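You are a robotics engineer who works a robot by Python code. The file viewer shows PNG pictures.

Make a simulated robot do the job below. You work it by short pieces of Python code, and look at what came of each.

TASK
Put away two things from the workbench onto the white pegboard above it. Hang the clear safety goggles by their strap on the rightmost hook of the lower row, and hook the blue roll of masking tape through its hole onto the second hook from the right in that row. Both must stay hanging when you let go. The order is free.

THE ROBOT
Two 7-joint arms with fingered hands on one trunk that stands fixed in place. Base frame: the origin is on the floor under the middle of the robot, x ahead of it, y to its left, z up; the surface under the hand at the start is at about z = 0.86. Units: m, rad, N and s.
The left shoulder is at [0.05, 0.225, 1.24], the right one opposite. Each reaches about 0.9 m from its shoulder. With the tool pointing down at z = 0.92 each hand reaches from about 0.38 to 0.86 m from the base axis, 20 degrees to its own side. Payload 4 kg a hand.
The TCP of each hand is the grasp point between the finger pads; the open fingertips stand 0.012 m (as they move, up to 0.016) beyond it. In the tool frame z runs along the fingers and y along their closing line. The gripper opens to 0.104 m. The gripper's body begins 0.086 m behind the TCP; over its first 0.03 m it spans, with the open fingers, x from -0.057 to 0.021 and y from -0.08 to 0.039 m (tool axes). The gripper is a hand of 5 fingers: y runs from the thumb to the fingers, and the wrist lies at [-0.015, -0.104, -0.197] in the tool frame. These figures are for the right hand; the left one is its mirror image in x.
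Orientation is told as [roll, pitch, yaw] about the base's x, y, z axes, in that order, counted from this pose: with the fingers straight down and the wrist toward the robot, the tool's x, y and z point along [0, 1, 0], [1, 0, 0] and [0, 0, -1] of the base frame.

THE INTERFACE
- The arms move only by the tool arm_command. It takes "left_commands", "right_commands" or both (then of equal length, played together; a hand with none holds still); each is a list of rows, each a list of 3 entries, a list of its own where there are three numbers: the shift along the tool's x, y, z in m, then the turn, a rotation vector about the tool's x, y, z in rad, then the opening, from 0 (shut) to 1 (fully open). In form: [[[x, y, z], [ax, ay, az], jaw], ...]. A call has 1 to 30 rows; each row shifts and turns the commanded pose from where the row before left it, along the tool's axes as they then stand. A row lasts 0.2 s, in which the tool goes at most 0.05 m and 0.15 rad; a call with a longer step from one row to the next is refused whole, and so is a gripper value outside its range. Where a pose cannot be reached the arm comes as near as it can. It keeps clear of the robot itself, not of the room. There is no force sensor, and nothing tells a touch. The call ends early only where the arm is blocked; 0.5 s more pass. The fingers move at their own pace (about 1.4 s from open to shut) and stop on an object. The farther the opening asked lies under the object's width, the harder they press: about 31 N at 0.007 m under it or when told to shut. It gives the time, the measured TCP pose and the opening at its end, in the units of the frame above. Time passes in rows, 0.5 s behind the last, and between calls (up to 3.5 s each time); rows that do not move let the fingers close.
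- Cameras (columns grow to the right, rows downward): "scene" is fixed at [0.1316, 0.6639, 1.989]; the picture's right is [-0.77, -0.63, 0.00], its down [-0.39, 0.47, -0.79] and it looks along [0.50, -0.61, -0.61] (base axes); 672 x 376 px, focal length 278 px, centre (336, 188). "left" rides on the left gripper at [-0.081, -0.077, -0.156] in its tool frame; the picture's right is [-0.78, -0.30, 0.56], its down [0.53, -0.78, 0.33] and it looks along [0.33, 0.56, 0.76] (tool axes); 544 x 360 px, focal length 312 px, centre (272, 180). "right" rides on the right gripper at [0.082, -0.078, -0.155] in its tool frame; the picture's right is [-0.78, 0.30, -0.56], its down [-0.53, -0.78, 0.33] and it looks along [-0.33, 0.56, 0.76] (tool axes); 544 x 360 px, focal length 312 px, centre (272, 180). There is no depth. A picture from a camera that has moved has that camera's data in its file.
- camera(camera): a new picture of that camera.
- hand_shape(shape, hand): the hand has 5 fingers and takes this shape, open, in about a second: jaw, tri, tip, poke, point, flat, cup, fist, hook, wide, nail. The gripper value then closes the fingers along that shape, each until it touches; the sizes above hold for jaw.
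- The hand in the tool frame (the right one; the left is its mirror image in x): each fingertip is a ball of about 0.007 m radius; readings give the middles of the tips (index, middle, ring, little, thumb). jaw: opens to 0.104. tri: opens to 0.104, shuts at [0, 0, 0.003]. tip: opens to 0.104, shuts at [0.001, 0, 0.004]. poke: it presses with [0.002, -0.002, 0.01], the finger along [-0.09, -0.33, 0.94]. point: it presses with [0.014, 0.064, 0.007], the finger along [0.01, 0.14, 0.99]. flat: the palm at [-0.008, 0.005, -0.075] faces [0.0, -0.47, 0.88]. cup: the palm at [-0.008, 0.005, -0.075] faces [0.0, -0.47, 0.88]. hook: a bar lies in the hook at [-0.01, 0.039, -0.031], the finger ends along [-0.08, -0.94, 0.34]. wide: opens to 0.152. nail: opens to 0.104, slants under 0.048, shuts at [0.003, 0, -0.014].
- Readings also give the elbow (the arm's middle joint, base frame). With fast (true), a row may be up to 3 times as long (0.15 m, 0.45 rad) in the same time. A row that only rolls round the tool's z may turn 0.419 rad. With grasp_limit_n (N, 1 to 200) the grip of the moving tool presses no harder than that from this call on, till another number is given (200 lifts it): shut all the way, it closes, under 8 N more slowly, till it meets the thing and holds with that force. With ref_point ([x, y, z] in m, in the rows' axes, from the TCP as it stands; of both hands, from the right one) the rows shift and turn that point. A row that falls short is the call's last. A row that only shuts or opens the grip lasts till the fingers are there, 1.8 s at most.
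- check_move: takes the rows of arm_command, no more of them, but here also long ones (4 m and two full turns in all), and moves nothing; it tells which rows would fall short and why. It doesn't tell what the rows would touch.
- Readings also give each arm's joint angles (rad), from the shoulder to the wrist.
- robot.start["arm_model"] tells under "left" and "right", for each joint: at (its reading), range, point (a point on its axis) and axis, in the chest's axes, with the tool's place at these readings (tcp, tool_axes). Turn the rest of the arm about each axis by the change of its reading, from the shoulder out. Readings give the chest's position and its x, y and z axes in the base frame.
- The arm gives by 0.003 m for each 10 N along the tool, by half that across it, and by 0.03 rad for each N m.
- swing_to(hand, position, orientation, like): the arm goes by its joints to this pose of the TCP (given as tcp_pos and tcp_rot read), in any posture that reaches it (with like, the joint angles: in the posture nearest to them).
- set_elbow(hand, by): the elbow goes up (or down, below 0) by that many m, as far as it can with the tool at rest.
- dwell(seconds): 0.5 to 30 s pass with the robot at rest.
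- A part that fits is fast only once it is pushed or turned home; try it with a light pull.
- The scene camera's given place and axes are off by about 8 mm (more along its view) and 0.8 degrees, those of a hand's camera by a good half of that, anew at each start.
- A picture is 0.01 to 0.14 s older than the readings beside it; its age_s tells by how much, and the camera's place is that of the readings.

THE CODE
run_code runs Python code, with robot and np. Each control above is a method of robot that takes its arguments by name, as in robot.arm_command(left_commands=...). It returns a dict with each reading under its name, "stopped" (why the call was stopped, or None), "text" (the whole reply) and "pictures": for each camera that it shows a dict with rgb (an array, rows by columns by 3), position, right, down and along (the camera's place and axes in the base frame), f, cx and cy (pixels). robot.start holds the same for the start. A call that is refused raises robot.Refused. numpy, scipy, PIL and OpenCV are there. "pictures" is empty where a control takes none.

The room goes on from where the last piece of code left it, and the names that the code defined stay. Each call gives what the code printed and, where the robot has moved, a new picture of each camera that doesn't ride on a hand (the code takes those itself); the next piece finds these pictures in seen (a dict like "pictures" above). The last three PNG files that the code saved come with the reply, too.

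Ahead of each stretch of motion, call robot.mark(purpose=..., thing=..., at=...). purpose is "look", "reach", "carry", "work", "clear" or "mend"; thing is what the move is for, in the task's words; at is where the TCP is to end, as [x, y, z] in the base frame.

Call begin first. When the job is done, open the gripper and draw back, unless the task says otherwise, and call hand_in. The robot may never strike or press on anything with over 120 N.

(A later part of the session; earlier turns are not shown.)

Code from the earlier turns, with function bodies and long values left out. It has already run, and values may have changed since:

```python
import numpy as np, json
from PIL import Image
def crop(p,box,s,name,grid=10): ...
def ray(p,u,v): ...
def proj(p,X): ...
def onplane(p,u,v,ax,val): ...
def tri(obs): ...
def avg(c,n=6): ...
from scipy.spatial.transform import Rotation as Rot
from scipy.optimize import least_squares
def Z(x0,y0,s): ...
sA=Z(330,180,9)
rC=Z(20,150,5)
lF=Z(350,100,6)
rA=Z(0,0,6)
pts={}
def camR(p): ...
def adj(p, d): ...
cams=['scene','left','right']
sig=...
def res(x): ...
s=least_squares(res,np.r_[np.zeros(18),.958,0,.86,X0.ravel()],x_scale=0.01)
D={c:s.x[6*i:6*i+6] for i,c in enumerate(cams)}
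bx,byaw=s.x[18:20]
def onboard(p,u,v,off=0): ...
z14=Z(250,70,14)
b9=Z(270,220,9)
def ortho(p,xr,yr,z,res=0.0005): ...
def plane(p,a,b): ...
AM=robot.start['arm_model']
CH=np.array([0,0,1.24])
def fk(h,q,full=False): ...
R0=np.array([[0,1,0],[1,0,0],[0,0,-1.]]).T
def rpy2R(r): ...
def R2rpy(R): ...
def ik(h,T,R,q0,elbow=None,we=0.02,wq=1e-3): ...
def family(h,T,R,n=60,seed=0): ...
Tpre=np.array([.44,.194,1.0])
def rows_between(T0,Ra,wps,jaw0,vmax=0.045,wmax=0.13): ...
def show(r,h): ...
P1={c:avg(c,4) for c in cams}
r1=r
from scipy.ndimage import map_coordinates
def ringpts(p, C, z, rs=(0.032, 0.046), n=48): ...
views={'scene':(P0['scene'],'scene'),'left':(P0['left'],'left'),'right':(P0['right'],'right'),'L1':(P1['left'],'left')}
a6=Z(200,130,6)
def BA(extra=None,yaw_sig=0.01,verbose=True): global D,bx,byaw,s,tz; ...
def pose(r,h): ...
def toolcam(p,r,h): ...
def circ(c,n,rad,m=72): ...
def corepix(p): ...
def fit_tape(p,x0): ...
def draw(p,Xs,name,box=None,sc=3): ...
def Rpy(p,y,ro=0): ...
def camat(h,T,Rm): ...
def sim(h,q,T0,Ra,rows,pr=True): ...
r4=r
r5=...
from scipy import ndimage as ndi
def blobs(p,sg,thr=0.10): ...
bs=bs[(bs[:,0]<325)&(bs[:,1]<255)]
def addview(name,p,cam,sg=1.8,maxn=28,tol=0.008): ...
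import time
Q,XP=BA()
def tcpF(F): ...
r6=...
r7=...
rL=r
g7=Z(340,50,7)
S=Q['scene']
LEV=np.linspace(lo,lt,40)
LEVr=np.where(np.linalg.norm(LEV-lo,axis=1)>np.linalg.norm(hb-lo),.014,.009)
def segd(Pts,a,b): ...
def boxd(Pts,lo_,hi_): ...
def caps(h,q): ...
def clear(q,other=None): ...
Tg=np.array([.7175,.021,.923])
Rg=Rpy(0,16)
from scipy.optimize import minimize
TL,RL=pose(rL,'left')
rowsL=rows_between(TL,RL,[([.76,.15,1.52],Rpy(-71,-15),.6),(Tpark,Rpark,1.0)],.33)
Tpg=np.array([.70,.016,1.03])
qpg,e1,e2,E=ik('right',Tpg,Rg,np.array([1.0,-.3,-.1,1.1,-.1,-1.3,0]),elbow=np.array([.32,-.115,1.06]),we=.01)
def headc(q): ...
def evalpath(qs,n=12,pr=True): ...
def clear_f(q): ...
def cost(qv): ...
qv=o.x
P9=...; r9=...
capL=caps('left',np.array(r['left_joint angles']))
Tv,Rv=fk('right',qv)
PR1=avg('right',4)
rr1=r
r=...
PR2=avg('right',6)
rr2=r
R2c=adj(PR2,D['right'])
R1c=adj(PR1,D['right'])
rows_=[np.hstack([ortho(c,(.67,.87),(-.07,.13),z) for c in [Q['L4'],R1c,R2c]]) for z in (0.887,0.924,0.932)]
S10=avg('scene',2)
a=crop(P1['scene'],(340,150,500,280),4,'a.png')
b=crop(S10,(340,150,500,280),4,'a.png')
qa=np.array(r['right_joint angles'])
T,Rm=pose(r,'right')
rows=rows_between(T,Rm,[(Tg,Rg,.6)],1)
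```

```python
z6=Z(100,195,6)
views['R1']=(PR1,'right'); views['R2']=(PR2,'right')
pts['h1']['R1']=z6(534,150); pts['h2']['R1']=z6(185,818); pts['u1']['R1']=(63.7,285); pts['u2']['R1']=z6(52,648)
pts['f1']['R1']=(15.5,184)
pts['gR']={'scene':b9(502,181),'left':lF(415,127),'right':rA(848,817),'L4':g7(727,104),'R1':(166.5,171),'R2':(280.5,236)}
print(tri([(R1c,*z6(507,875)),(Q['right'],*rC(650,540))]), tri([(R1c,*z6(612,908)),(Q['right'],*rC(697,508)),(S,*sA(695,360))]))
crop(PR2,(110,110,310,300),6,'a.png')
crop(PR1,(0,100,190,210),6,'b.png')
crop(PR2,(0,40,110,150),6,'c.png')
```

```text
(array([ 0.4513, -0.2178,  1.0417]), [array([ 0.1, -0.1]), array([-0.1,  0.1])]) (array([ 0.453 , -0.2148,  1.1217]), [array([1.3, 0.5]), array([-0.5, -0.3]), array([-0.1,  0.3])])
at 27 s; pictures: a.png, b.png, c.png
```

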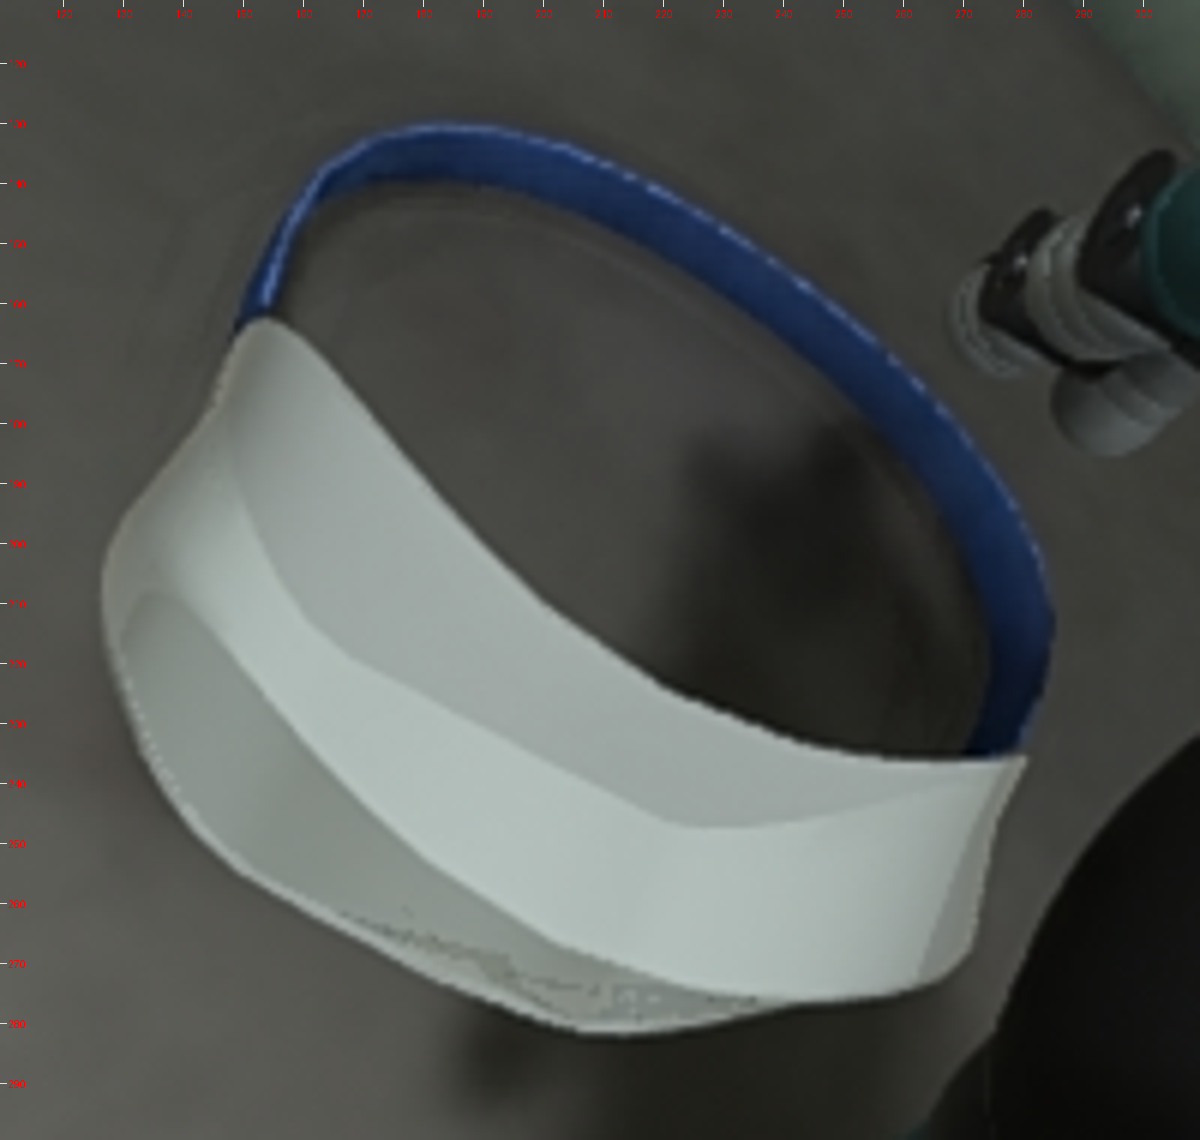

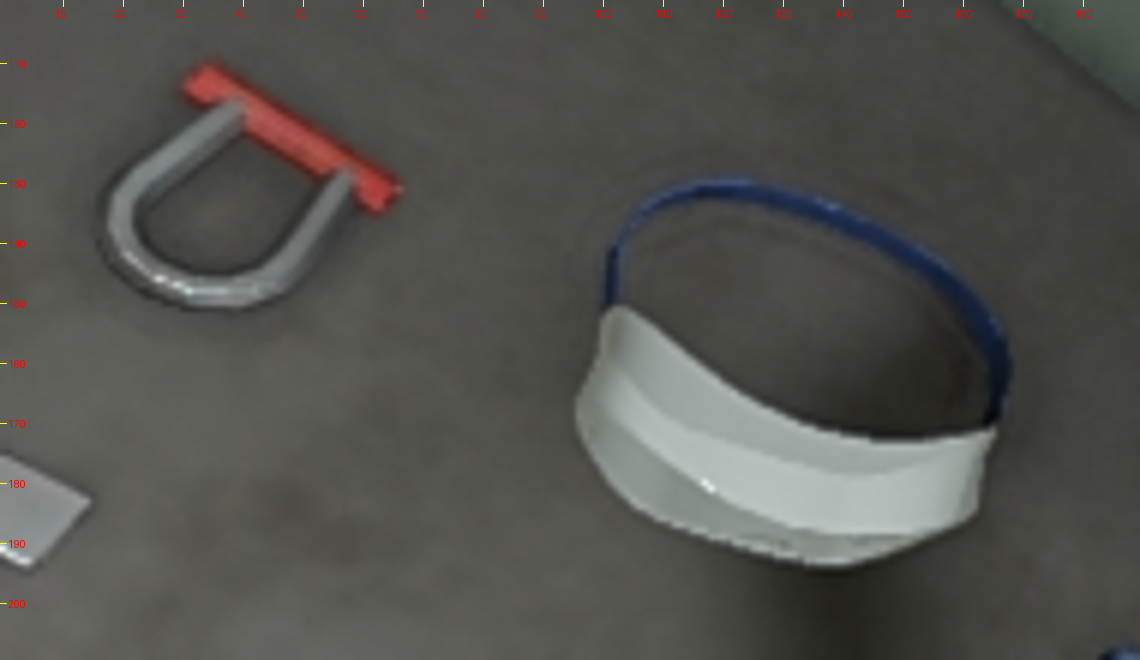

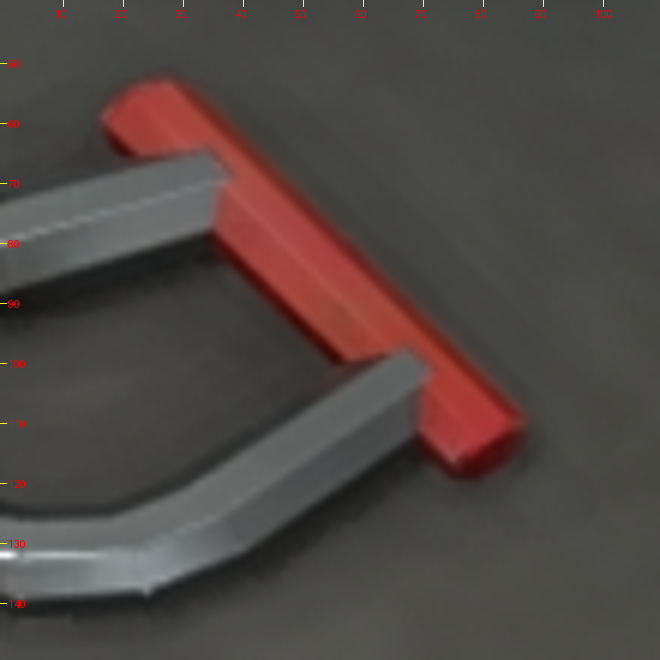

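```python
PB=(np.array([.44,-.285,.86]),np.array([.72,-.212,1.135]))
def caps(h,q):
    T,Rt,Ps,_=fk(h,q,True); sx=1 if h=='right' else -1
    cam=T+Rt@np.array([.082*sx,-.078,-.155]); kn=T+Rt@np.array([-.017*sx,0.01,-.07])
    return [(Ps[1],Ps[3],.048),(Ps[3],Ps[5],.043),(Ps[5],kn,.045),(kn,T,.045),(Ps[6],cam,.025)]
def clear(q,other=None):
    c1=c2=c3=9
    for a,b,rad in caps('right',q):
        c1=min(c1,(segd(LEV,a,b)-LEVr-rad).min()); Pp=np.linspace(a,b,30)
        c2=min(c2,boxd(Pp,*PB).min()-rad)
        if other is not None:
            for a2,b2,r2 in other: c3=min(c3,segd(Pp,a2,b2).min()-rad-r2)
    return np.round([c1,c2,c3],3)
print(clear(qa))
robot.mark(purpose="mend",thing="clear safety goggles",at=list(map(float,Tpg)))
r=robot.set_elbow(hand='right',by=-0.02); show(r,'right'); print(clear(np.array(r['right_joint angles']),capL)); print([k for k in r if not k.startswith(('left','right'))])
```

```text
[0.097 0.013 9.   ]
None 27.5 pos [0.7001, 0.0157, 1.0293] rot [0.002, 0.003, 0.283] w 0.1019
 q [0.988, -0.168, -0.375, 1.175, 0.141, -1.508, 0.178] elbow [0.347, -0.1586, 1.0652]
 tips [[0.0081, 0.0582, 0.0035], [-0.0085, 0.0593, 0.0035], [-0.0253, -0.0072, -0.0553], [-0.0375, -0.0089, -0.0601], [0.0, -0.0604, 0.0018]]
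[0.131 0.046 0.334]
['stopped', 'text', 'time_s', 'chest position', 'chest axes', 'pictures']
at 28 s; pictures: scene
```

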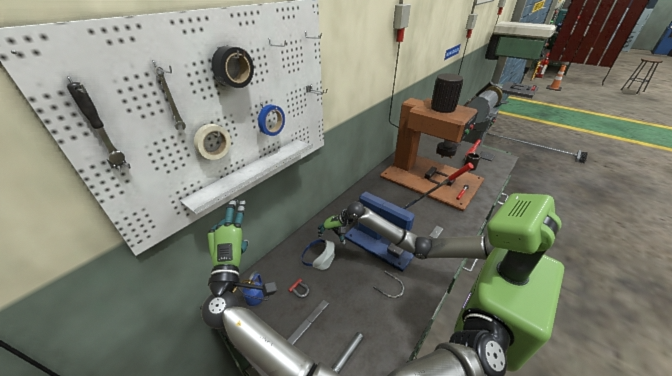

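```python
zc=Z(0,40,6); zb=Z(0,100,6); za=Z(110,110,6)
pts['sh1']={'R2':zc(228,177),'R1':zb(246,108),'right':rA(212,578)}
pts['sh2']={'R2':zc(430,372),'R1':zb(354,173),'right':rA(302,627)}
pts['gR']['R2']=za(1026,756); pts['gR']['R1']=zb(995,429); pts['f1']['R1']=zb(92,502); pts['f2']['R1']=zb(32,568)
Bs=np.array([onboard(Q['scene'],*b) for b in bs])
addview('R1',PR1,'right',sg=1.5,maxn=14,tol=.009)
addview('L9',P9,'left',sg=1.2,maxn=16,tol=.008)
t0=time.time(); Q,XP=BA(); print(time.time()-t0); print(XP['gR'],XP['k2tip'])
Rt=rpy2R(rr2['right_tcp_rot'])
for t in rr2['right_fingertips']: print((proj(Q['R2'],rr2['right_tcp_pos']+Rt@np.array(t))-[110,110])*6)
crop(PR1,(470,0,535,70),14,'a.png',5); crop(P9,(410,70,470,130),14,'b.png',5)
```

```text
R1 21 4 [-0.      0.0012  0.0003] [0.     0.0022 0.0004]
L9 164 103 [-0.      0.0029  0.0018] [0.     0.001  0.0005]
cost 33.546303506735384 {'scene': array([-0.0011,  0.0016, -0.0066,  0.001 , -0.0038,  0.0085]), 'left': array([ 0.0007,  0.0018, -0.0062, -0.003 ,  0.0009,  0.0116]), 'right': array([ 0.0047,  0.0001,  0.0024, -0.0025,  0.0028,  0.001 ])} 
board,yaw,table,tape [ 0.9733 -0.0054  0.8609  0.4866  0.1945  0.8849  0.0394] 
sd [0.0013 0.0018 0.0021 0.0013 0.0017 0.0019 0.0002]
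36.030014514923096
[ 0.7842 -0.0365  0.9187] [0.8902 0.0721 1.6189]
[1010.2684  307.3699]
[1118.7645  376.9241]
[1520.8726  872.2836]
[1668.8117  952.3036]
[ 690.2408 1420.5232]
at 28 s; pictures: a.png, b.png
```

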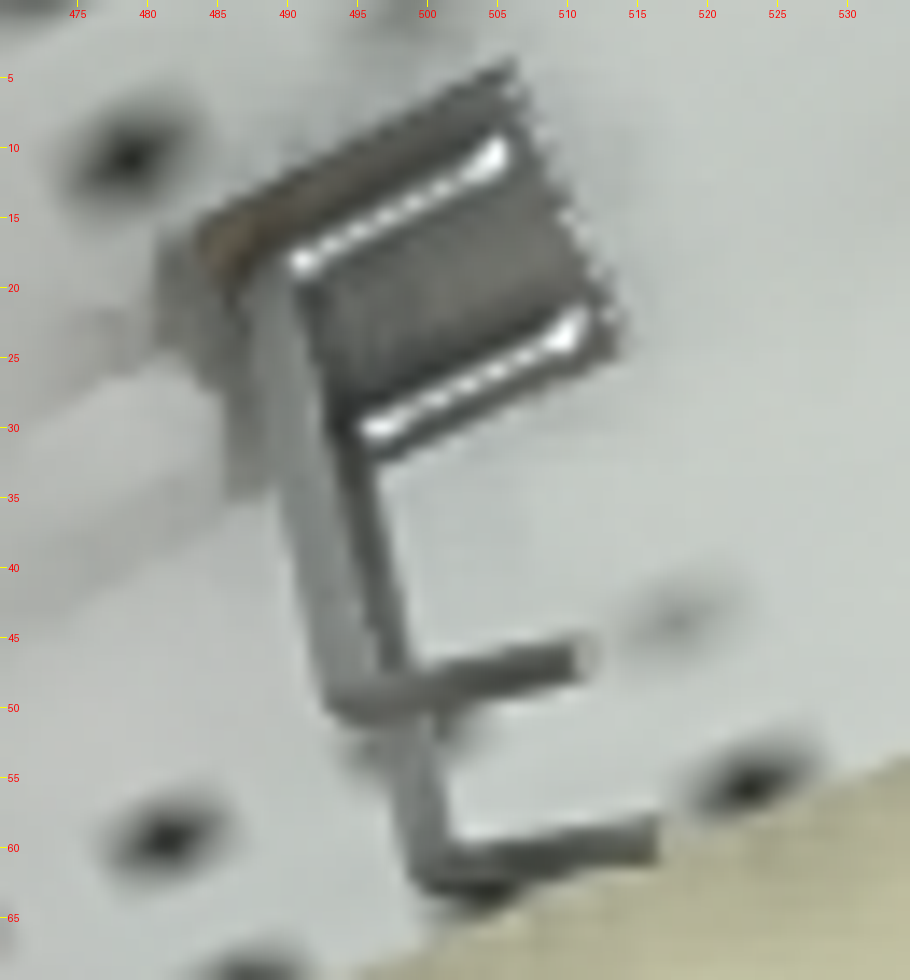

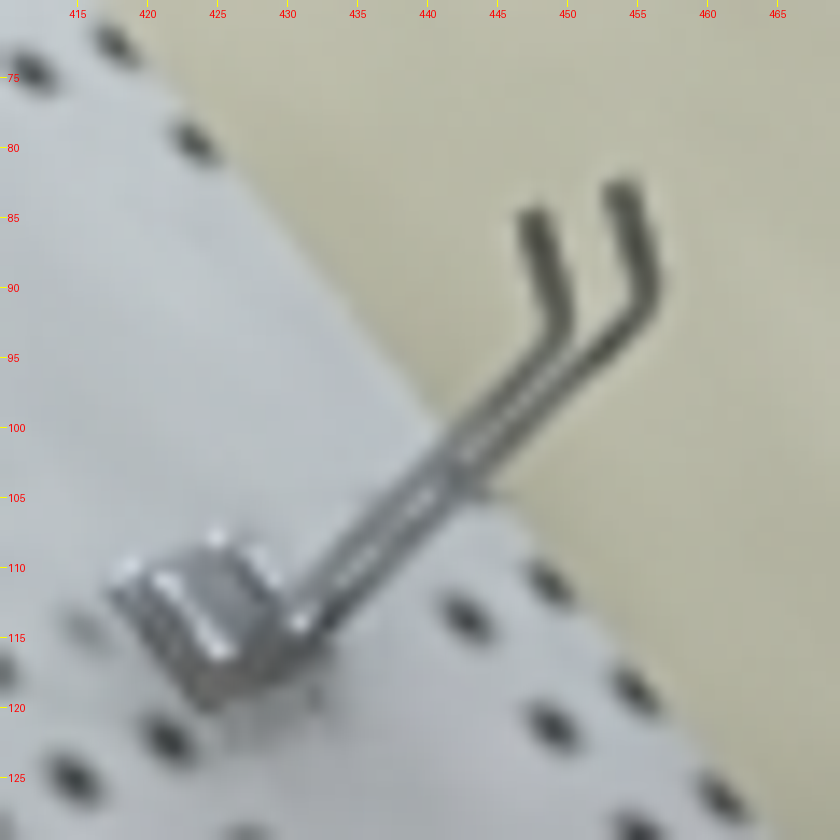

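```python
import inspect
FT=[('R2',np.array(rr2['right_tcp_pos'])+Rt@np.array([.008,.0583,.003]),za(1005,320)),('R2',np.array(rr2['right_tcp_pos'])+Rt@np.array([-.009,.0586,.0035]),za(1108,398))]
Rt1=rpy2R(r1['left_tcp_rot'])
FT+=[('L1',np.array(r1['left_tcp_pos'])+Rt1@np.array(r1['left_fingertips'][0]),a6(437,372)),('L1',np.array(r1['left_tcp_pos'])+Rt1@np.array(r1['left_fingertips'][1]),a6(328,462))]
def BA2():
    global s,D,bx,byaw,tz
    names=list(pts); vn=list(views)
    X0=np.array([XP[k] if k in XP else tri([(adj(views[c][0],D[views[c][1]]),*uv) for c,uv in pts[k].items()])[0] for k in names])
    obs={v:([i for i,k in enumerate(names) if v in pts[k]],np.array([pts[k][v] for k in names if v in pts[k]]),np.array([.3 if k[0] in 'bh' else .6 for k in names if v in pts[k]])) for v in vn}
    ib=[i for i,k in enumerate(names) if k[0]=='b']; it=[i for i,k in enumerate(names) if k[0] in 'fp']; ic=names.index('corner')
    def res(x):
        Dd={c:x[6*i:6*i+6] for i,c in enumerate(cams)}
        bx,byaw,tz=x[18:21]; V=x[21:21+6*len(vn)].reshape(-1,6); X=x[21+6*len(vn):].reshape(-1,3); r=[]
        Qq={k:adj(v[0],Dd[v[1]]+V[i]) for i,(k,v) in enumerate(views.items())}
        for c in cams: r.append(Dd[c]/sig[c])
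        r.append((V/np.array([.0007]*3+[.002]*3)).ravel())
        for v,(ii,uv,sg) in obs.items():
            if ii: r.append(((proj(Qq[v],X[ii])-uv)/sg[:,None]).ravel())
        r.append((X[ib,0]-bx-byaw*X[ib,1])/.0005); r.append((X[it,2]-tz-.003)/.002); r.append([(X[ic,2]-tz)/.001,byaw/.01,(tz-.86)/.01])
        for v,Xf,uv in FT: r.append((proj(adj(views[v][0],Dd[views[v][1]]),Xf)-uv)/1.2)
        return np.concatenate(r)
    s=least_squares(res,np.r_[np.concatenate([D[c] for c in cams]),bx,byaw,tz,np.zeros(6*len(vn)),X0.ravel()],x_scale=0.01,loss='soft_l1',f_scale=2,max_nfev=25)
    D={c:s.x[6*i:6*i+6] for i,c in enumerate(cams)}; bx,byaw,tz=s.x[18:21]
    V=s.x[21:21+6*len(vn)].reshape(-1,6)
    print('cost',s.cost,D,s.x[18:21],'ft res',s.fun[-8:]*1.2)
    return {k:adj(v[0],D[v[1]]+V[i]) for i,(k,v) in enumerate(views.items())},dict(zip(names,s.x[21+6*len(vn):].reshape(-1,3)))
zr=Z(470,0,14); zl=Z(410,70,14)
pts['k1a']={'scene':z14(1030,282),'R1':zr(585,657),'L9':zl(532,208)}
pts['k1b']={'scene':z14(1080,268),'R1':zr(660,840),'L9':zl(618,181)}
pts['k1ab']={'scene':z14(1015,341),'R1':zr(346,705),'L9':zl(560,335)}
pts['k1bb']={'scene':z14(1070,320),'R1':zr(432,872),'L9':zl(648,302)}
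Q,XP=BA2()
for k in ['k1a','k1b','k1ab','k1bb','k2tip','gR']: print(k,XP[k])
def edge(p,y,z,x0,x1,sign):
    xs=np.arange(x0,x1,.0002); g=p['rgb'].astype(float)[...,:2].mean(2); v=0
    for dy in (-.002,0,.002):
        uv=proj(p,np.stack([xs+dy*-0.25,np.full_like(xs,y+dy),np.full_like(xs,z)],1)); v=v+map_coordinates(g,[uv[:,1]-.5,uv[:,0]-.5],order=3)
    d=sign*np.gradient(ndi.gaussian_filter1d(v,3)); return xs[d.argmax()]
for y in (.035,.021,.008):
  for z in (.922,.926,.930,.934):
    print(y,z,'rear',[round(edge(Q[v],y,z,.72,.76,-1),4) for v in ['L4','left','right','R1','R2']],'front',[round(edge(Q[v],y,z,.690+(.021-y)*.25,.710+(.021-y)*.25,1),4) for v in ['L4','left','right','R1','R2']])
```

```text
cost 29.32552415349427 {'scene': array([-0.0019,  0.0018, -0.0056,  0.0019, -0.004 ,  0.0076]), 'left': array([-0.0001,  0.0013, -0.0054, -0.0032,  0.0006,  0.0111]), 'right': array([ 0.0061, -0.0014,  0.0021, -0.0021,  0.0019, -0.0002])} [ 0.9738 -0.0065  0.8625] ft res [ 0.1292 -0.1706  0.7869 -0.2391  0.3276  0.55   -0.4153 -0.1285]
k1a [ 0.8821 -0.1687  1.6204]
k1b [ 0.8824 -0.1907  1.6198]
k1ab [ 0.8905 -0.1685  1.6024]
k1bb [ 0.8902 -0.19    1.6026]
k2tip [0.8906 0.073  1.6196]
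gR [ 0.7854 -0.036   0.9193]
0.035 0.922 rear [np.float64(0.7496), np.float64(0.7408), np.float64(0.7416), np.float64(0.7386), np.float64(0.7396)] front [np.float64(0.7037), np.float64(0.6985), np.float64(0.6989), np.float64(0.6969), np.float64(0.6971)]
0.035 0.926 rear [np.float64(0.7448), np.float64(0.7388), np.float64(0.7394), np.float64(0.7372), np.float64(0.7376)] front [np.float64(0.6993), np.float64(0.6967), np.float64(0.6969), np.float64(0.6955), np.float64(0.6957)]
0.035 0.93 rear [np.float64(0.7398), np.float64(0.7368), np.float64(0.737), np.float64(0.7358), np.float64(0.7358)] front [np.float64(0.6949), np.float64(0.6947), np.float64(0.6951), np.float64(0.6943), np.float64(0.6945)]
0.035 0.934 rear [np.float64(0.7348), np.float64(0.7346), np.float64(0.7346), np.float64(0.7344), np.float64(0.734)] front [np.float64(0.6905), np.float64(0.6929), np.float64(0.6931), np.float64(0.6931), np.float64(0.6931)]
0.021 0.922 rear [np.float64(0.7526), np.float64(0.7442), np.float64(0.7458), np.float64(0.742), np.float64(0.7426)] front [np.float64(0.706), np.float64(0.7006), np.float64(0.7018), np.float64(0.6994), np.float64(0.6992)]
0.021 0.926 rear [np.float64(0.7478), np.float64(0.7422), np.float64(0.7434), np.float64(0.7406), np.float64(0.7408)] front [np.float64(0.7018), np.float64(0.6988), np.float64(0.6998), np.float64(0.698), np.float64(0.698)]
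0.021 0.93 rear [np.float64(0.743), np.float64(0.7402), np.float64(0.7408), np.float64(0.7392), np.float64(0.739)] front [np.float64(0.6972), np.float64(0.6968), np.float64(0.6978), np.float64(0.6968), np.float64(0.6968)]
0.021 0.934 rear [np.float64(0.7384), np.float64(0.7382), np.float64(0.7384), np.float64(0.738), np.float64(0.7374)] front [np.float64(0.693), np.float64(0.695), np.float64(0.6958), np.float64(0.6956), np.float64(0.6956)]
0.008 0.922 rear [np.float64(0.7582), np.float64(0.75), np.float64(0.7518), np.float64(0.748), np.float64(0.7484)] front [np.float64(0.7088), np.float64(0.7038), np.float64(0.7056), np.float64(0.7026), np.float64(0.702)]
0.008 0.926 rear [np.float64(0.7534), np.float64(0.748), np.float64(0.7494), np.float64(0.7468), np.float64(0.7468)] front [np.float64(0.7048), np.float64(0.702), np.float64(0.7036), np.float64(0.7016), np.float64(0.701)]
0.008 0.93 rear [np.float64(0.7488), np.float64(0.746), np.float64(0.7468), np.float64(0.7456), np.float64(0.7452)] front [np.float64(0.7008), np.float64(0.7002), np.float64(0.7014), np.float64(0.7006), np.float64(0.7)]
0.008 0.934 rear [np.float64(0.744), np.float64(0.744), np.float64(0.7444), np.float64(0.7442), np.float64(0.7434)] front [np.float64(0.6968), np.float64(0.6984), np.float64(0.6994), np.float64(0.6996), np.float64(0.699)]
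at 28 s; pictures: none, as the robot has not moved
```

```python
def edge3(y,kind):
    best=None
    for z in np.arange(.915,.94,.0005):
        if kind=='rear': e=[edge(Q[v],y,z,.72,.765,-1) for v in ['L4','left','R1','R2']]
        else:
            c=.6967+max(-.004,(.021-y)*.2); e=[edge(Q[v],y,z,c-.008,c+.009,1) for v in ['L4','left','R1','R2']]
        if best is None or np.std(e)<best[0]: best=(np.std(e),np.mean(e),z)
    return np.round(best,4)
for y in (.07,.06,.05,.04,.03,.02,.01,0): print(y,edge3(y,'rear'),edge3(y,'front'))
qa=np.array(r['right_joint angles']); T,Rm=pose(r,'right')
SP=np.array([.845,.0575,.877])  # strap's far point, mid height, inner side
def plan(Tg_,yawg,hp=-95,hy=-10,hr=0,pr=False,mid=None):
    Rg_=Rpy(0,yawg); Rgog=Rpy(0,15.5)
    Rrel=Rg_.T@Rgog; sp=Rg_.T@(SP-Tg_)
    def P_(X,p,y,ro=0):
        Rw=Rpy(p,y)@Rot.from_rotvec([0,0,np.radians(ro)]).as_matrix()@Rrel.T; return (np.array(X)-Rw@sp,Rw,0)
    wp=[(Tg_,Rg_,0),(Tg_+[-.005,0,.09],Rg_,0)]+(mid(P_) if mid else [P_([.81,.02,1.27],-48,2)])+[P_([.84,-.12,1.56],hp+8,hy,hr),P_([.85,-.179,1.645],hp,hy,hr),P_([.915,-.179,1.645],hp,hy,hr),P_([.918,-.179,1.604],hp,hy,hr)]
    rows=rows_between(T,Rm,wp,0); qs=sim('right',qa,T,Rm,rows,False); C=np.array([clear(q) for q in qs])
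    if pr:
        for q,c in zip(qs,C): F=fk('right',q,True); print(F[0].round(3),q.round(2),F[2][3].round(3),c[:2])
    return C.min(0)[:2],qs[-1].round(2)
print(plan(np.array([.7172,.0211,.9285]),15.5,pr=True))
print(plan(np.array([.7135,.046,.9285]),5))
print(plan(np.array([.7172,.0211,.9285]),15.5,hy=-16))
```

```text
0.07 [0.0001 0.7329 0.9325] [0.0002 0.6984 0.923 ]
0.06 [0.0002 0.7316 0.934 ] [0.0001 0.6956 0.9275]
0.05 [0.0002 0.7316 0.9345] [0.0001 0.6943 0.9295]
0.04 [0.0002 0.7332 0.9345] [0.0004 0.6985 0.917 ]
0.03 [0.0002 0.735  0.9345] [0.     0.6949 0.9305]
0.02 [0.0003 0.7381 0.9345] [0.     0.6969 0.9305]
0.01 [0.0003 0.7426 0.9345] [0.0002 0.6992 0.9305]
0 [0.0003 0.748  0.934 ] [0.0002 0.7037 0.9305]
[0.706 0.017 0.996] [ 0.95 -0.17 -0.39  1.13  0.13 -1.43  0.18] [ 0.341 -0.16   1.055] [0.136 0.048]
[0.711 0.019 0.962] [ 0.92 -0.17 -0.4   1.07  0.12 -1.34  0.18] [ 0.335 -0.159  1.047] [0.142 0.05 ]
[0.717 0.021 0.929] [ 0.9  -0.17 -0.4   1.    0.11 -1.25  0.18] [ 0.331 -0.158  1.042] [0.147 0.053]
[0.716 0.021 0.958] [ 0.93 -0.17 -0.4   1.04  0.11 -1.32  0.18] [ 0.337 -0.157  1.05 ] [0.143 0.051]
[0.714 0.021 0.988] [ 0.97 -0.18 -0.39  1.07  0.12 -1.39  0.19] [ 0.343 -0.156  1.06 ] [0.138 0.05 ]
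[0.712 0.021 1.018] [ 1.01 -0.18 -0.38  1.09  0.13 -1.45  0.19] [ 0.35  -0.155  1.072] [0.134 0.049]
[0.708 0.02  1.045] [ 0.95 -0.17 -0.4   1.25  0.07 -1.44  0.23] [ 0.341 -0.16   1.056] [0.136 0.051]
[0.704 0.019 1.072] [ 0.92 -0.15 -0.42  1.38  0.01 -1.42  0.28] [ 0.334 -0.163  1.044] [0.14  0.054]
[0.7   0.018 1.099] [ 0.88 -0.14 -0.44  1.49 -0.06 -1.39  0.32] [ 0.328 -0.166  1.035] [0.144 0.058]
[0.695 0.017 1.125] [ 0.86 -0.14 -0.46  1.57 -0.14 -1.35  0.37] [ 0.323 -0.168  1.028] [0.148 0.063]
[0.691 0.016 1.152] [ 0.84 -0.13 -0.49  1.64 -0.22 -1.31  0.41] [ 0.319 -0.169  1.023] [0.153 0.068]
[0.687 0.016 1.179] [ 0.83 -0.13 -0.51  1.7  -0.31 -1.25  0.46] [ 0.316 -0.169  1.018] [0.158 0.074]
[0.683 0.015 1.206] [ 0.81 -0.13 -0.53  1.73 -0.41 -1.2   0.52] [ 0.313 -0.169  1.016] [0.163 0.079]
[ 0.697 -0.003  1.238] [ 0.85 -0.11 -0.52  1.72 -0.45 -1.13  0.53] [ 0.323 -0.178  1.025] [0.147 0.065]
[ 0.711 -0.021  1.27 ] [ 0.89 -0.08 -0.5   1.69 -0.49 -1.06  0.56] [ 0.332 -0.186  1.035] [0.132 0.052]
[ 0.726 -0.039  1.302] [ 0.93 -0.06 -0.48  1.65 -0.54 -0.97  0.6 ] [ 0.341 -0.194  1.047] [0.117 0.038]
[ 0.74  -0.057  1.334] [ 0.98 -0.05 -0.46  1.6  -0.6  -0.88  0.64] [ 0.349 -0.2    1.059] [0.102 0.025]
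[ 0.754 -0.075  1.366] [ 1.02 -0.03 -0.43  1.54 -0.69 -0.79  0.71] [ 0.357 -0.205  1.073] [0.088 0.013]
[ 0.768 -0.093  1.398] [ 1.07 -0.03 -0.4   1.45 -0.8  -0.69  0.81] [ 0.366 -0.208  1.088] [0.076 0.004]
[ 0.782 -0.111  1.43 ] [ 1.13 -0.03 -0.37  1.35 -0.96 -0.59  0.95] [ 0.374 -0.209  1.107] [ 0.065 -0.003]
[ 0.792 -0.132  1.456] [ 1.18 -0.   -0.35  1.29 -0.99 -0.53  1.01] [ 0.381 -0.218  1.124] [ 0.047 -0.006]
[ 0.801 -0.152  1.482] [ 1.24  0.02 -0.32  1.22 -1.06 -0.46  1.09] [ 0.387 -0.226  1.143] [0.032 0.   ]
[ 0.811 -0.173  1.508] [ 1.3   0.04 -0.29  1.13 -1.17 -0.39  1.23] [ 0.392 -0.233  1.164] [0.018 0.008]
[ 0.843 -0.173  1.508] [ 1.4   0.05 -0.38  0.92 -1.41 -0.4   1.57] [ 0.398 -0.236  1.197] [0.009 0.027]
[ 0.876 -0.173  1.508] [ 1.54  0.05 -0.55  0.63 -1.61 -0.46  1.97] [ 0.4   -0.234  1.245] [-0.001  0.069]
[ 0.879 -0.173  1.467] [ 1.46  0.08 -0.58  0.68 -1.64 -0.5   2.02] [ 0.399 -0.241  1.217] [0.    0.043]
(array([-0.001, -0.006]), array([ 1.46,  0.08, -0.58,  0.68, -1.64, -0.5 ,  2.02]))
(array([0.01 , 0.003]), array([ 1.55, -0.  , -0.73,  0.52, -1.5 , -0.68,  2.17]))
(array([ 0.007, -0.001]), array([ 1.5 ,  0.04, -0.65,  0.61, -1.56, -0.62,  1.93]))
at 28 s; pictures: none, as the robot has not moved
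```

```python
def _mk(h):
    m=AM[h]; A=np.array(m['axis']);A/=np.linalg.norm(A,axis=1)[:,None]
    K=[np.array([[0,-a[2],a[1]],[a[2],0,-a[0]],[-a[1],a[0],0]]) for a in A]
    return A,np.array(m['point']),np.array(m['at']),K,[k@k for k in K],np.array(m['tcp']),np.array(m['tool_axes']).T,np.array(m['range'])
MK={h:_mk(h) for h in ['left','right']}; I3=np.eye(3)
def fk(h,q,full=False):
    A,Pn,at,K,K2,tc_,ta,_=MK[h]; R=I3;t=np.zeros(3);Ps=np.empty((7,3));As=np.empty((7,3)); d=np.asarray(q)-at; sn=np.sin(d);cs=1-np.cos(d)
    for i in range(7):
        Ps[i]=R@Pn[i]+t;As[i]=R@A[i]; Ri=I3+sn[i]*K[i]+cs[i]*K2[i]; R=R@Ri; t=Ps[i]-R@Pn[i]
    T=R@tc_+t+CH; return (T,R@ta,Ps+CH,As) if full else (T,R@ta)
def dls(h,q,T0,Ra,rows,sub=2,it=2,lam=.005):
    q=np.array(q,float);T_=np.array(T0,float);R_=Ra.copy();out=[];rg=MK[h][7]
    for d,rv,j in rows:
        dT=R_@np.array(d)/sub; dR=Rot.from_rotvec(np.array(rv)/sub).as_matrix()
        for k in range(sub):
            T_=T_+dT;R_=R_@dR
            for _ in range(it):
                t,rr,Ps,As=fk(h,q,True); E=R_@rr.T
                e=np.r_[T_-t,.3*.5*np.array([E[2,1]-E[1,2],E[0,2]-E[2,0],E[1,0]-E[0,1]])]
                J=np.vstack([np.cross(As,t-Ps).T,.3*As.T]); q=np.clip(q+J.T@np.linalg.solve(J@J.T+lam**2*np.eye(6),e),rg[:,0],rg[:,1])
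        out.append(q)
    return out
rw=rows_between(robot.start['left_tcp_pos'],rpy2R(robot.start['left_tcp_rot']),[([.42,.182,1.53],R0,.9),([.46,.19,1.36],R0,.8),([.46,.194,1.13],R0,.6),(Tpre,R0,.45)],1)
print(dls('left',robot.start['left_joint angles'],*pose(robot.start,'left'),rw)[-1],r1['left_joint angles'])
print(dls('left',rL['left_joint angles'],TL,RL,rowsL)[-1],r9['left_joint angles'])
print(dls('left',r4['left_joint angles'],*pose(r4,'left'),rows_between(*pose(r4,'left'),[(*pose(r5,'left'),0),(*pose(r6,'left'),0),(*pose(r7,'left'),0)],0))[-1],r7['left_joint angles'])
Tg=np.array([.7172,.0211,.9285]); Rg=Rpy(0,15.5)
qg=dls('right',qa,T,Rm,rows_between(T,Rm,[(Tg,Rg,0)],0))[-1]; print(qg)
sp=Rg.T@(SP-Tg); print(sp)
GP=np.array([[x,y,z] for x in(-.078,.078) for y in(-.02,.075) for z in(-.006,.066)]+[[x,.135,z] for x in(-.04,.04) for z in(.04,.062)])
def envc(T_,R_):
    G=T_+GP@R_.T; G=np.vstack([G,(G[:,None]+G[None]).reshape(-1,3)/2])
    return min(boxd(G,np.array([.865,-.085,1.385]),np.array([1,.46,1.42])).min(),boxd(G,np.array([.89,.015,1.5]),np.array([1,.13,1.63])).min(),boxd(G,np.array([.878,-.195,1.595]),np.array([1,-.165,1.623])).min(),(.974-G[:,0]).min(),boxd(G,*PB).min())
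def cl2(q):
    T_,Rt_,Ps,_=fk('right',q,True)
    c1=min((segd(LEV,Ps[1],Ps[3])-LEVr).min()-.048,(segd(LEV,Ps[3],Ps[5])-LEVr).min()-.043)
    c2=min(boxd(np.linspace(Ps[3],Ps[5],16),*PB).min()-.043,boxd(Ps[3][None],*PB)[0]-.048)
    return c1,c2,envc(T_,Rt_)
def Rx(p,y,ro): return Rpy(p,y)@Rot.from_rotvec([0,0,np.radians(ro)]).as_matrix()
def build(x,sp):
    v=x[:18].reshape(3,6); hp,hy,hr=x[18:21]; Rf=Rx(hp,hy,hr)
    wp=[(Tg+[-.004,0,.075],Rg,0,2)]+[(a[:3]/300,Rx(*a[3:]),0,n_) for a,n_ in zip(v,(5,5,4))]
    return wp,[(np.array([.848,-.179,1.638])-Rf@sp,Rf,0,3)],[(np.array([.905,-.179,1.638])-Rf@sp,Rf,0,2),(np.array([.915,-.179,1.604])-Rf@sp,Rf,0,2)]
def costp(x,pr=False):
    a,b,c=build(x,sp); rows=rows_between(Tg,Rg,a+b+c,0); qs=np.array(dls('right',qg,Tg,Rg,rows,sub=1,it=2)); C=np.array([cl2(q) for q in qs])
    D_=np.array([w[0] for w in rows]);W=np.array([w[1] for w in rows]); dq=np.diff(np.vstack([qg,qs]),axis=0)
    c_=(D_**2).sum()*15+(W**2).sum()*1.5+(dq**2).sum()*.5
    c_+=200*((np.maximum(.075-C[:,:2],0)**2).sum()+3*(np.maximum(.035-C[1:-5,2],0)**2).sum()+.1*(np.maximum(-.19-qs[:,1],0)**2).sum()+.05*(np.maximum(.5-qs[:,3],0)**2).sum())
    c_+=((x[18]+95)/10)**2*.1+(x[19]/10)**2*.1+(x[20]/5)**2*.1
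    if pr:
        for q,cc,w in zip(qs,C,rows): F=fk('right',q,True); print(F[0].round(3),q.round(2),F[2][3].round(3),np.round(cc,3),round(np.linalg.norm(w[0]),3),round(np.linalg.norm(w[1]),2))
    return c_
x0=np.r_[.73*300,.03*300,1.15*300,-25,25,0, .77*300,-.05*300,1.32*300,-55,25,0, .79*300,-.13*300,1.44*300,-85,10,0, -95,-8,0]
t0=time.time(); print(costp(x0),time.time()-t0)
o=minimize(costp,x0,method='L-BFGS-B',options={'maxiter':40,'eps':1e-2}); xo=o.x; print(o.fun,time.time()-t0,xo[:18].reshape(3,6)/[300,300,300,1,1,1],xo[18:]); costp(xo,True)
```

```text
[ 2.1474  0.888  -2.3939  2.3845  0.8268 -1.0522  1.7222] [1.969, 0.99, -2.176, 2.393, 0.833, -1.168, 1.606]
[ 2.1983  1.0691 -1.9913  0.9703  0.3432  0.8818  1.6774] [2.18, 1.068, -1.967, 0.958, 0.328, 0.892, 1.686]
[ 1.9932  0.0355 -1.74    0.3817  0.3553 -0.1992  1.445 ] [1.986, 0.045, -1.693, 0.398, 0.347, -0.209, 1.405]
[ 0.9035 -0.1717 -0.4027  0.9968  0.1073 -1.251   0.1838]
[0.0009 0.1329 0.0515]
20.1585952723905 0.05017995834350586
2.5457476972929287 38.71585130691528 [[  0.6861   0.1039   1.1212 -37.0153  20.1009  -1.5417]
 [  0.6898   0.0097   1.2704 -67.6985   7.6769  -2.7685]
 [  0.6979  -0.0546   1.3723 -81.2972  -6.5028  -2.1859]] [-78.8672 -18.7647   4.3882]
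[0.715 0.021 0.966] [ 0.94 -0.17 -0.39  1.05  0.12 -1.34  0.18] [ 0.338 -0.157  1.052] [0.141 0.051 0.118] 0.038 0.0
[0.713 0.021 1.004] [ 0.99 -0.18 -0.38  1.08  0.13 -1.42  0.19] [ 0.346 -0.155  1.066] [0.136 0.049 0.12 ] 0.038 0.0
[0.708 0.038 1.027] [ 0.93 -0.18 -0.41  1.23  0.1  -1.38  0.2 ] [ 0.336 -0.155  1.049] [0.145 0.057 0.119] 0.029 0.13
[0.702 0.054 1.051] [ 0.88 -0.18 -0.43  1.34  0.06 -1.32  0.22] [ 0.327 -0.154  1.037] [0.155 0.066 0.12 ] 0.029 0.13
[0.697 0.071 1.074] [ 0.84 -0.18 -0.46  1.43  0.02 -1.24  0.24] [ 0.318 -0.152  1.026] [0.165 0.075 0.124] 0.029 0.13
[0.692 0.087 1.098] [ 0.81 -0.19 -0.49  1.5  -0.02 -1.16  0.26] [ 0.31  -0.15   1.017] [0.175 0.085 0.13 ] 0.029 0.13
[0.686 0.104 1.121] [ 0.78 -0.2  -0.52  1.55 -0.07 -1.06  0.28] [ 0.303 -0.147  1.01 ] [0.185 0.094 0.138] 0.029 0.13
[0.687 0.085 1.151] [ 0.77 -0.17 -0.51  1.62 -0.14 -1.02  0.3 ] [ 0.301 -0.155  1.006] [0.179 0.09  0.141] 0.035 0.11
[0.688 0.066 1.181] [ 0.76 -0.16 -0.5   1.68 -0.2  -0.97  0.32] [ 0.3   -0.161  1.002] [0.173 0.086 0.137] 0.035 0.11
[0.688 0.047 1.211] [ 0.75 -0.14 -0.48  1.72 -0.27 -0.91  0.34] [ 0.299 -0.166  1.   ] [0.166 0.082 0.104] 0.035 0.11
[0.689 0.029 1.241] [ 0.75 -0.13 -0.46  1.75 -0.34 -0.85  0.37] [ 0.299 -0.169  1.   ] [0.16  0.079 0.075] 0.035 0.11
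[0.69 0.01 1.27] [ 0.75 -0.13 -0.44  1.77 -0.41 -0.77  0.4 ] [ 0.3   -0.171  1.   ] [0.154 0.075 0.064] 0.035 0.11
[ 0.692 -0.006  1.296] [ 0.77 -0.15 -0.41  1.77 -0.5  -0.76  0.41] [ 0.304 -0.165  1.006] [0.153 0.075 0.068] 0.03 0.09
[ 0.694 -0.022  1.321] [ 0.8  -0.17 -0.39  1.76 -0.59 -0.74  0.43] [ 0.309 -0.159  1.013] [0.151 0.075 0.076] 0.03 0.09
[ 0.696 -0.039  1.347] [ 0.82 -0.19 -0.36  1.74 -0.68 -0.71  0.46] [ 0.314 -0.153  1.021] [0.149 0.074 0.083] 0.03 0.09
[ 0.698 -0.055  1.372] [ 0.86 -0.21 -0.33  1.72 -0.77 -0.68  0.49] [ 0.32  -0.147  1.031] [0.147 0.074 0.083] 0.03 0.09
[ 0.725 -0.085  1.421] [ 1.01 -0.22 -0.25  1.59 -0.8  -0.72  0.5 ] [ 0.348 -0.142  1.076] [0.13  0.061 0.06 ] 0.063 0.09
[ 0.752 -0.115  1.469] [ 1.17 -0.23 -0.17  1.42 -0.86 -0.73  0.54] [ 0.371 -0.14   1.127] [0.116 0.052 0.039] 0.063 0.09
[ 0.779 -0.146  1.518] [ 1.36 -0.23 -0.1   1.21 -0.95 -0.74  0.63] [ 0.387 -0.143  1.187] [0.1   0.053 0.017] 0.063 0.09
[ 0.807 -0.146  1.518] [ 1.42 -0.22 -0.09  1.05 -1.03 -0.68  0.75] [ 0.39  -0.147  1.207] [0.091 0.061 0.003] 0.029 0.0
[ 0.836 -0.146  1.518] [ 1.49 -0.21 -0.09  0.86 -1.13 -0.63  0.92] [ 0.393 -0.151  1.234] [0.082 0.077 0.   ] 0.029 0.0
[ 0.841 -0.146  1.501] [ 1.46 -0.2  -0.1   0.87 -1.16 -0.62  0.96] [ 0.393 -0.153  1.223] [0.083 0.068 0.   ] 0.018 0.0
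[ 0.846 -0.146  1.484] [ 1.43 -0.2  -0.11  0.87 -1.19 -0.61  1.  ] [ 0.392 -0.154  1.213] [0.083 0.06  0.   ] 0.018 0.0
at 28 s; pictures: none, as the robot has not moved
```

```python
Rgog=Rpy(0,15.5); Tc0=np.array([.7172,.0211,.9285]); GPw=Tc0+GP@Rgog.T; GP0=GP.copy()
def setup(Tg_,yaw):
    global Tg,Rg,qg,sp,Rrel,GP
    Tg=np.array(Tg_);Rg=Rpy(0,yaw); qg=dls('right',qa,T,Rm,rows_between(T,Rm,[(Tg,Rg,0)],0))[-1]; sp=Rg.T@(SP-Tg); Rrel=Rg.T@Rgog; GP=(GPw-Tg)@Rg
def build(x,sp):
    v=x[:18].reshape(3,6); hp,hy,hr=x[18:21]; Rf=Rx(hp,hy,hr)@Rrel.T
    wp=[(Tg+[-.004,0,.075],Rg,0,2)]+[(a[:3]/300,Rx(*a[3:])@Rrel.T,0,n_) for a,n_ in zip(v,(5,5,4))]
    return wp,[(np.array([.848,-.179,1.638])-Rf@sp,Rf,0,4)],[(np.array([.905,-.179,1.638])-Rf@sp,Rf,0,2),(np.array([.915,-.179,1.604])-Rf@sp,Rf,0,2)]
def costp(x,pr=False):
    a,b,c=build(x,sp); rows=rows_between(Tg,Rg,a+b+c,0); qs=np.array(dls('right',qg,Tg,Rg,rows,sub=1,it=2)); C=np.array([cl2(q) for q in qs])
    D_=np.array([w[0] for w in rows]);W=np.array([w[1] for w in rows]); dq=np.diff(np.vstack([qg,qs]),axis=0)
    c_=(D_**2).sum()*25+(W**2).sum()*1.5+(dq**2).sum()*.3
    c_+=400*((np.maximum(.055-C[:,:2],0)**2).sum()+3*(np.maximum(.035-C[1:-6,2],0)**2).sum()+.1*(np.maximum(-.19-qs[:,1],0)**2).sum()+.05*(np.maximum(.5-qs[:,3],0)**2).sum())
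    c_+=((x[18]+95)/10)**2*.15+(x[19]/10)**2*.25+(x[20]/5)**2*.15
    if pr:
        for q,cc,w in zip(qs,C,rows): F=fk('right',q,True); print(F[0].round(3),q.round(2),F[2][3].round(3),np.round(cc,3),round(np.linalg.norm(w[0]),3),round(np.linalg.norm(w[1]),2))
    return c_
res_={}
for nm,(tg,yw) in {'mid':(Tc0,15.5),'left':([.713,.046,.9285],3)}.items():
    setup(tg,yw); o=minimize(costp,xo,method='L-BFGS-B',options={'maxiter':30,'eps':1e-2}); res_[nm]=o.x
    print(nm,o.fun,o.x[:18].reshape(3,6)/[300,300,300,1,1,1],o.x[18:]); costp(o.x,True)
```

```text
mid 2.1631566479992173 [[  0.6996   0.0593   1.1255 -35.254   22.5886  -4.686 ]
 [  0.7013   0.0072   1.2628 -66.5808  12.7154  -6.932 ]
 [  0.7058  -0.0509   1.3751 -81.2452   0.0472  -6.5465]] [-79.3109  -8.6917   3.094 ]
[0.715 0.021 0.966] [ 0.94 -0.17 -0.39  1.05  0.12 -1.34  0.18] [ 0.338 -0.157  1.052] [0.141 0.051 0.118] 0.038 0.0
[0.713 0.021 1.004] [ 0.99 -0.18 -0.38  1.08  0.13 -1.42  0.19] [ 0.346 -0.155  1.066] [0.136 0.049 0.12 ] 0.038 0.0
[0.71  0.029 1.028] [ 0.94 -0.16 -0.39  1.22  0.12 -1.38  0.17] [ 0.338 -0.161  1.051] [0.138 0.051 0.116] 0.026 0.13
[0.708 0.036 1.052] [ 0.9  -0.15 -0.4   1.34  0.13 -1.32  0.15] [ 0.331 -0.165  1.039] [0.139 0.052 0.115] 0.026 0.13
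[0.705 0.044 1.077] [ 0.86 -0.14 -0.41  1.43  0.13 -1.25  0.13] [ 0.324 -0.169  1.029] [0.14  0.053 0.117] 0.026 0.13
[0.702 0.052 1.101] [ 0.83 -0.13 -0.42  1.5   0.14 -1.17  0.11] [ 0.319 -0.173  1.021] [0.141 0.055 0.12 ] 0.026 0.13
[0.7   0.059 1.125] [ 0.81 -0.11 -0.43  1.56  0.15 -1.08  0.08] [ 0.314 -0.177  1.015] [0.141 0.055 0.126] 0.026 0.13
[0.7   0.049 1.153] [ 0.79 -0.1  -0.42  1.62  0.1  -1.02  0.09] [ 0.311 -0.181  1.01 ] [0.139 0.055 0.129] 0.029 0.11
[0.7   0.038 1.18 ] [ 0.78 -0.1  -0.41  1.67  0.05 -0.95  0.11] [ 0.308 -0.184  1.006] [0.136 0.054 0.134] 0.029 0.11
[0.701 0.028 1.208] [ 0.77 -0.09 -0.4   1.71 -0.01 -0.88  0.12] [ 0.305 -0.185  1.003] [0.135 0.054 0.101] 0.029 0.11
[0.701 0.018 1.235] [ 0.76 -0.1  -0.39  1.73 -0.07 -0.79  0.13] [ 0.304 -0.184  1.002] [0.133 0.054 0.072] 0.029 0.11
[0.701 0.007 1.263] [ 0.76 -0.1  -0.37  1.74 -0.13 -0.7   0.15] [ 0.303 -0.182  1.001] [0.132 0.054 0.053] 0.029 0.11
[ 0.702 -0.007  1.291] [ 0.78 -0.13 -0.34  1.75 -0.2  -0.68  0.15] [ 0.307 -0.174  1.007] [0.131 0.055 0.055] 0.032 0.08
[ 0.704 -0.022  1.319] [ 0.8  -0.15 -0.31  1.75 -0.27 -0.66  0.16] [ 0.311 -0.167  1.014] [0.131 0.057 0.063] 0.032 0.08
[ 0.705 -0.036  1.347] [ 0.83 -0.18 -0.28  1.74 -0.35 -0.62  0.17] [ 0.317 -0.159  1.022] [0.13  0.059 0.075] 0.032 0.08
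[ 0.706 -0.051  1.375] [ 0.86 -0.2  -0.25  1.72 -0.43 -0.58  0.18] [ 0.322 -0.15   1.032] [0.13  0.06  0.085] 0.032 0.08
[ 0.723 -0.079  1.411] [ 0.97 -0.21 -0.18  1.65 -0.44 -0.62  0.19] [ 0.342 -0.15   1.062] [0.116 0.05  0.07 ] 0.048 0.06
[ 0.74  -0.106  1.446] [ 1.07 -0.21 -0.12  1.57 -0.45 -0.64  0.21] [ 0.36  -0.15   1.094] [0.104 0.043 0.058] 0.048 0.06
[ 0.757 -0.134  1.482] [ 1.19 -0.21 -0.05  1.46 -0.49 -0.64  0.23] [ 0.375 -0.152  1.131] [0.094 0.041 0.041] 0.048 0.06
[ 0.775 -0.161  1.517] [ 1.31 -0.2   0.01  1.33 -0.54 -0.63  0.27] [ 0.386 -0.154  1.171] [0.085 0.038 0.02 ] 0.048 0.06
[ 0.803 -0.161  1.517] [ 1.36 -0.2   0.04  1.18 -0.6  -0.55  0.33] [ 0.39  -0.155  1.189] [0.084 0.045 0.003] 0.029 0.0
[ 0.832 -0.161  1.517] [ 1.43 -0.21  0.09  1.02 -0.7  -0.45  0.42] [ 0.392 -0.154  1.211] [0.083 0.059 0.001] 0.029 0.0
[ 0.837 -0.161  1.5  ] [ 1.4  -0.21  0.1   1.03 -0.72 -0.43  0.44] [ 0.391 -0.153  1.2  ] [0.085 0.053 0.   ] 0.018 0.0
[ 0.842 -0.161  1.483] [ 1.37 -0.22  0.11  1.03 -0.75 -0.4   0.46] [ 0.389 -0.151  1.19 ] [0.087 0.048 0.   ] 0.018 0.0
left 1.992798712652732 [[  0.694    0.0072   1.1235 -37.2617  17.1713  -4.6597]
 [  0.7005  -0.0117   1.2618 -64.8947   9.5787  -7.8944]
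 [  0.7179  -0.0471   1.3775 -80.9812   1.0726  -5.3515]] [-86.8422  -6.891    3.2271]
[0.711 0.046 0.966] [ 0.95 -0.25 -0.43  1.   -0.06 -1.37  0.45] [ 0.335 -0.13   1.059] [0.171 0.081 0.118] 0.038 0.0
[0.709 0.046 1.004] [ 1.   -0.26 -0.41  1.04 -0.05 -1.45  0.44] [ 0.342 -0.128  1.073] [0.165 0.079 0.12 ] 0.038 0.0
[0.706 0.038 1.027] [ 0.92 -0.21 -0.43  1.23 -0.07 -1.43  0.43] [ 0.332 -0.142  1.05 ] [0.161 0.073 0.116] 0.025 0.13
[0.703 0.03  1.051] [ 0.87 -0.18 -0.44  1.38 -0.08 -1.38  0.42] [ 0.323 -0.156  1.032] [0.157 0.068 0.114] 0.025 0.13
[0.7   0.023 1.075] [ 0.82 -0.14 -0.45  1.5  -0.08 -1.31  0.42] [ 0.315 -0.169  1.017] [0.151 0.063 0.115] 0.025 0.13
[0.697 0.015 1.099] [ 0.78 -0.1  -0.45  1.61 -0.09 -1.23  0.41] [ 0.307 -0.181  1.005] [0.145 0.058 0.118] 0.025 0.13
[0.694 0.007 1.123] [ 0.74 -0.07 -0.44  1.69 -0.09 -1.14  0.41] [ 0.299 -0.194  0.995] [0.138 0.053 0.115] 0.025 0.13
[0.695 0.003 1.151] [ 0.74 -0.06 -0.44  1.72 -0.15 -1.09  0.43] [ 0.299 -0.194  0.995] [0.138 0.054 0.112] 0.028 0.1
[ 0.697 -0.     1.179] [ 0.75 -0.07 -0.44  1.75 -0.2  -1.03  0.45] [ 0.3   -0.194  0.996] [0.137 0.056 0.114] 0.028 0.1
[ 0.698 -0.004  1.206] [ 0.75 -0.07 -0.44  1.76 -0.26 -0.97  0.48] [ 0.301 -0.192  0.998] [0.137 0.057 0.1  ] 0.028 0.1
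[ 0.699 -0.008  1.234] [ 0.76 -0.08 -0.43  1.77 -0.33 -0.9   0.5 ] [ 0.303 -0.19   1.   ] [0.137 0.057 0.071] 0.028 0.1
[ 0.7   -0.012  1.262] [ 0.77 -0.09 -0.43  1.76 -0.4  -0.83  0.53] [ 0.305 -0.186  1.003] [0.137 0.058 0.048] 0.028 0.1
[ 0.705 -0.021  1.291] [ 0.8  -0.11 -0.4   1.75 -0.47 -0.79  0.56] [ 0.311 -0.178  1.011] [0.137 0.059 0.047] 0.031 0.08
[ 0.709 -0.029  1.32 ] [ 0.83 -0.14 -0.38  1.72 -0.55 -0.75  0.6 ] [ 0.318 -0.17   1.02 ] [0.136 0.06  0.054] 0.031 0.08
[ 0.714 -0.038  1.349] [ 0.86 -0.16 -0.35  1.69 -0.64 -0.7   0.64] [ 0.324 -0.161  1.031] [0.137 0.061 0.066] 0.031 0.08
[ 0.718 -0.047  1.377] [ 0.9  -0.19 -0.31  1.65 -0.74 -0.65  0.69] [ 0.33  -0.151  1.043] [0.138 0.063 0.073] 0.031 0.08
[ 0.737 -0.071  1.411] [ 0.99 -0.2  -0.25  1.56 -0.78 -0.63  0.73] [ 0.347 -0.15   1.069] [0.125 0.053 0.059] 0.045 0.06
[ 0.756 -0.094  1.445] [ 1.08 -0.21 -0.19  1.46 -0.83 -0.6   0.78] [ 0.361 -0.149  1.098] [0.114 0.046 0.044] 0.045 0.06
[ 0.775 -0.117  1.479] [ 1.19 -0.22 -0.12  1.34 -0.91 -0.56  0.86] [ 0.374 -0.148  1.131] [0.105 0.044 0.037] 0.045 0.06
[ 0.794 -0.141  1.512] [ 1.3  -0.22 -0.05  1.19 -1.03 -0.52  0.98] [ 0.384 -0.149  1.167] [0.097 0.042 0.017] 0.045 0.06
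[ 0.822 -0.141  1.512] [ 1.37 -0.21 -0.03  1.03 -1.19 -0.47  1.15] [ 0.389 -0.15   1.19 ] [0.092 0.049 0.003] 0.029 0.0
[ 0.851 -0.141  1.512] [ 1.45 -0.19 -0.04  0.83 -1.39 -0.44  1.41] [ 0.393 -0.157  1.219] [0.079 0.063 0.   ] 0.029 0.0
[ 0.856 -0.141  1.495] [ 1.42 -0.19 -0.06  0.82 -1.43 -0.44  1.48] [ 0.393 -0.159  1.21 ] [0.078 0.055 0.   ] 0.018 0.0
[ 0.861 -0.141  1.478] [ 1.4  -0.18 -0.08  0.82 -1.48 -0.45  1.55] [ 0.393 -0.162  1.201] [0.077 0.047 0.   ] 0.018 0.0
at 28 s; pictures: none, as the robot has not moved
```

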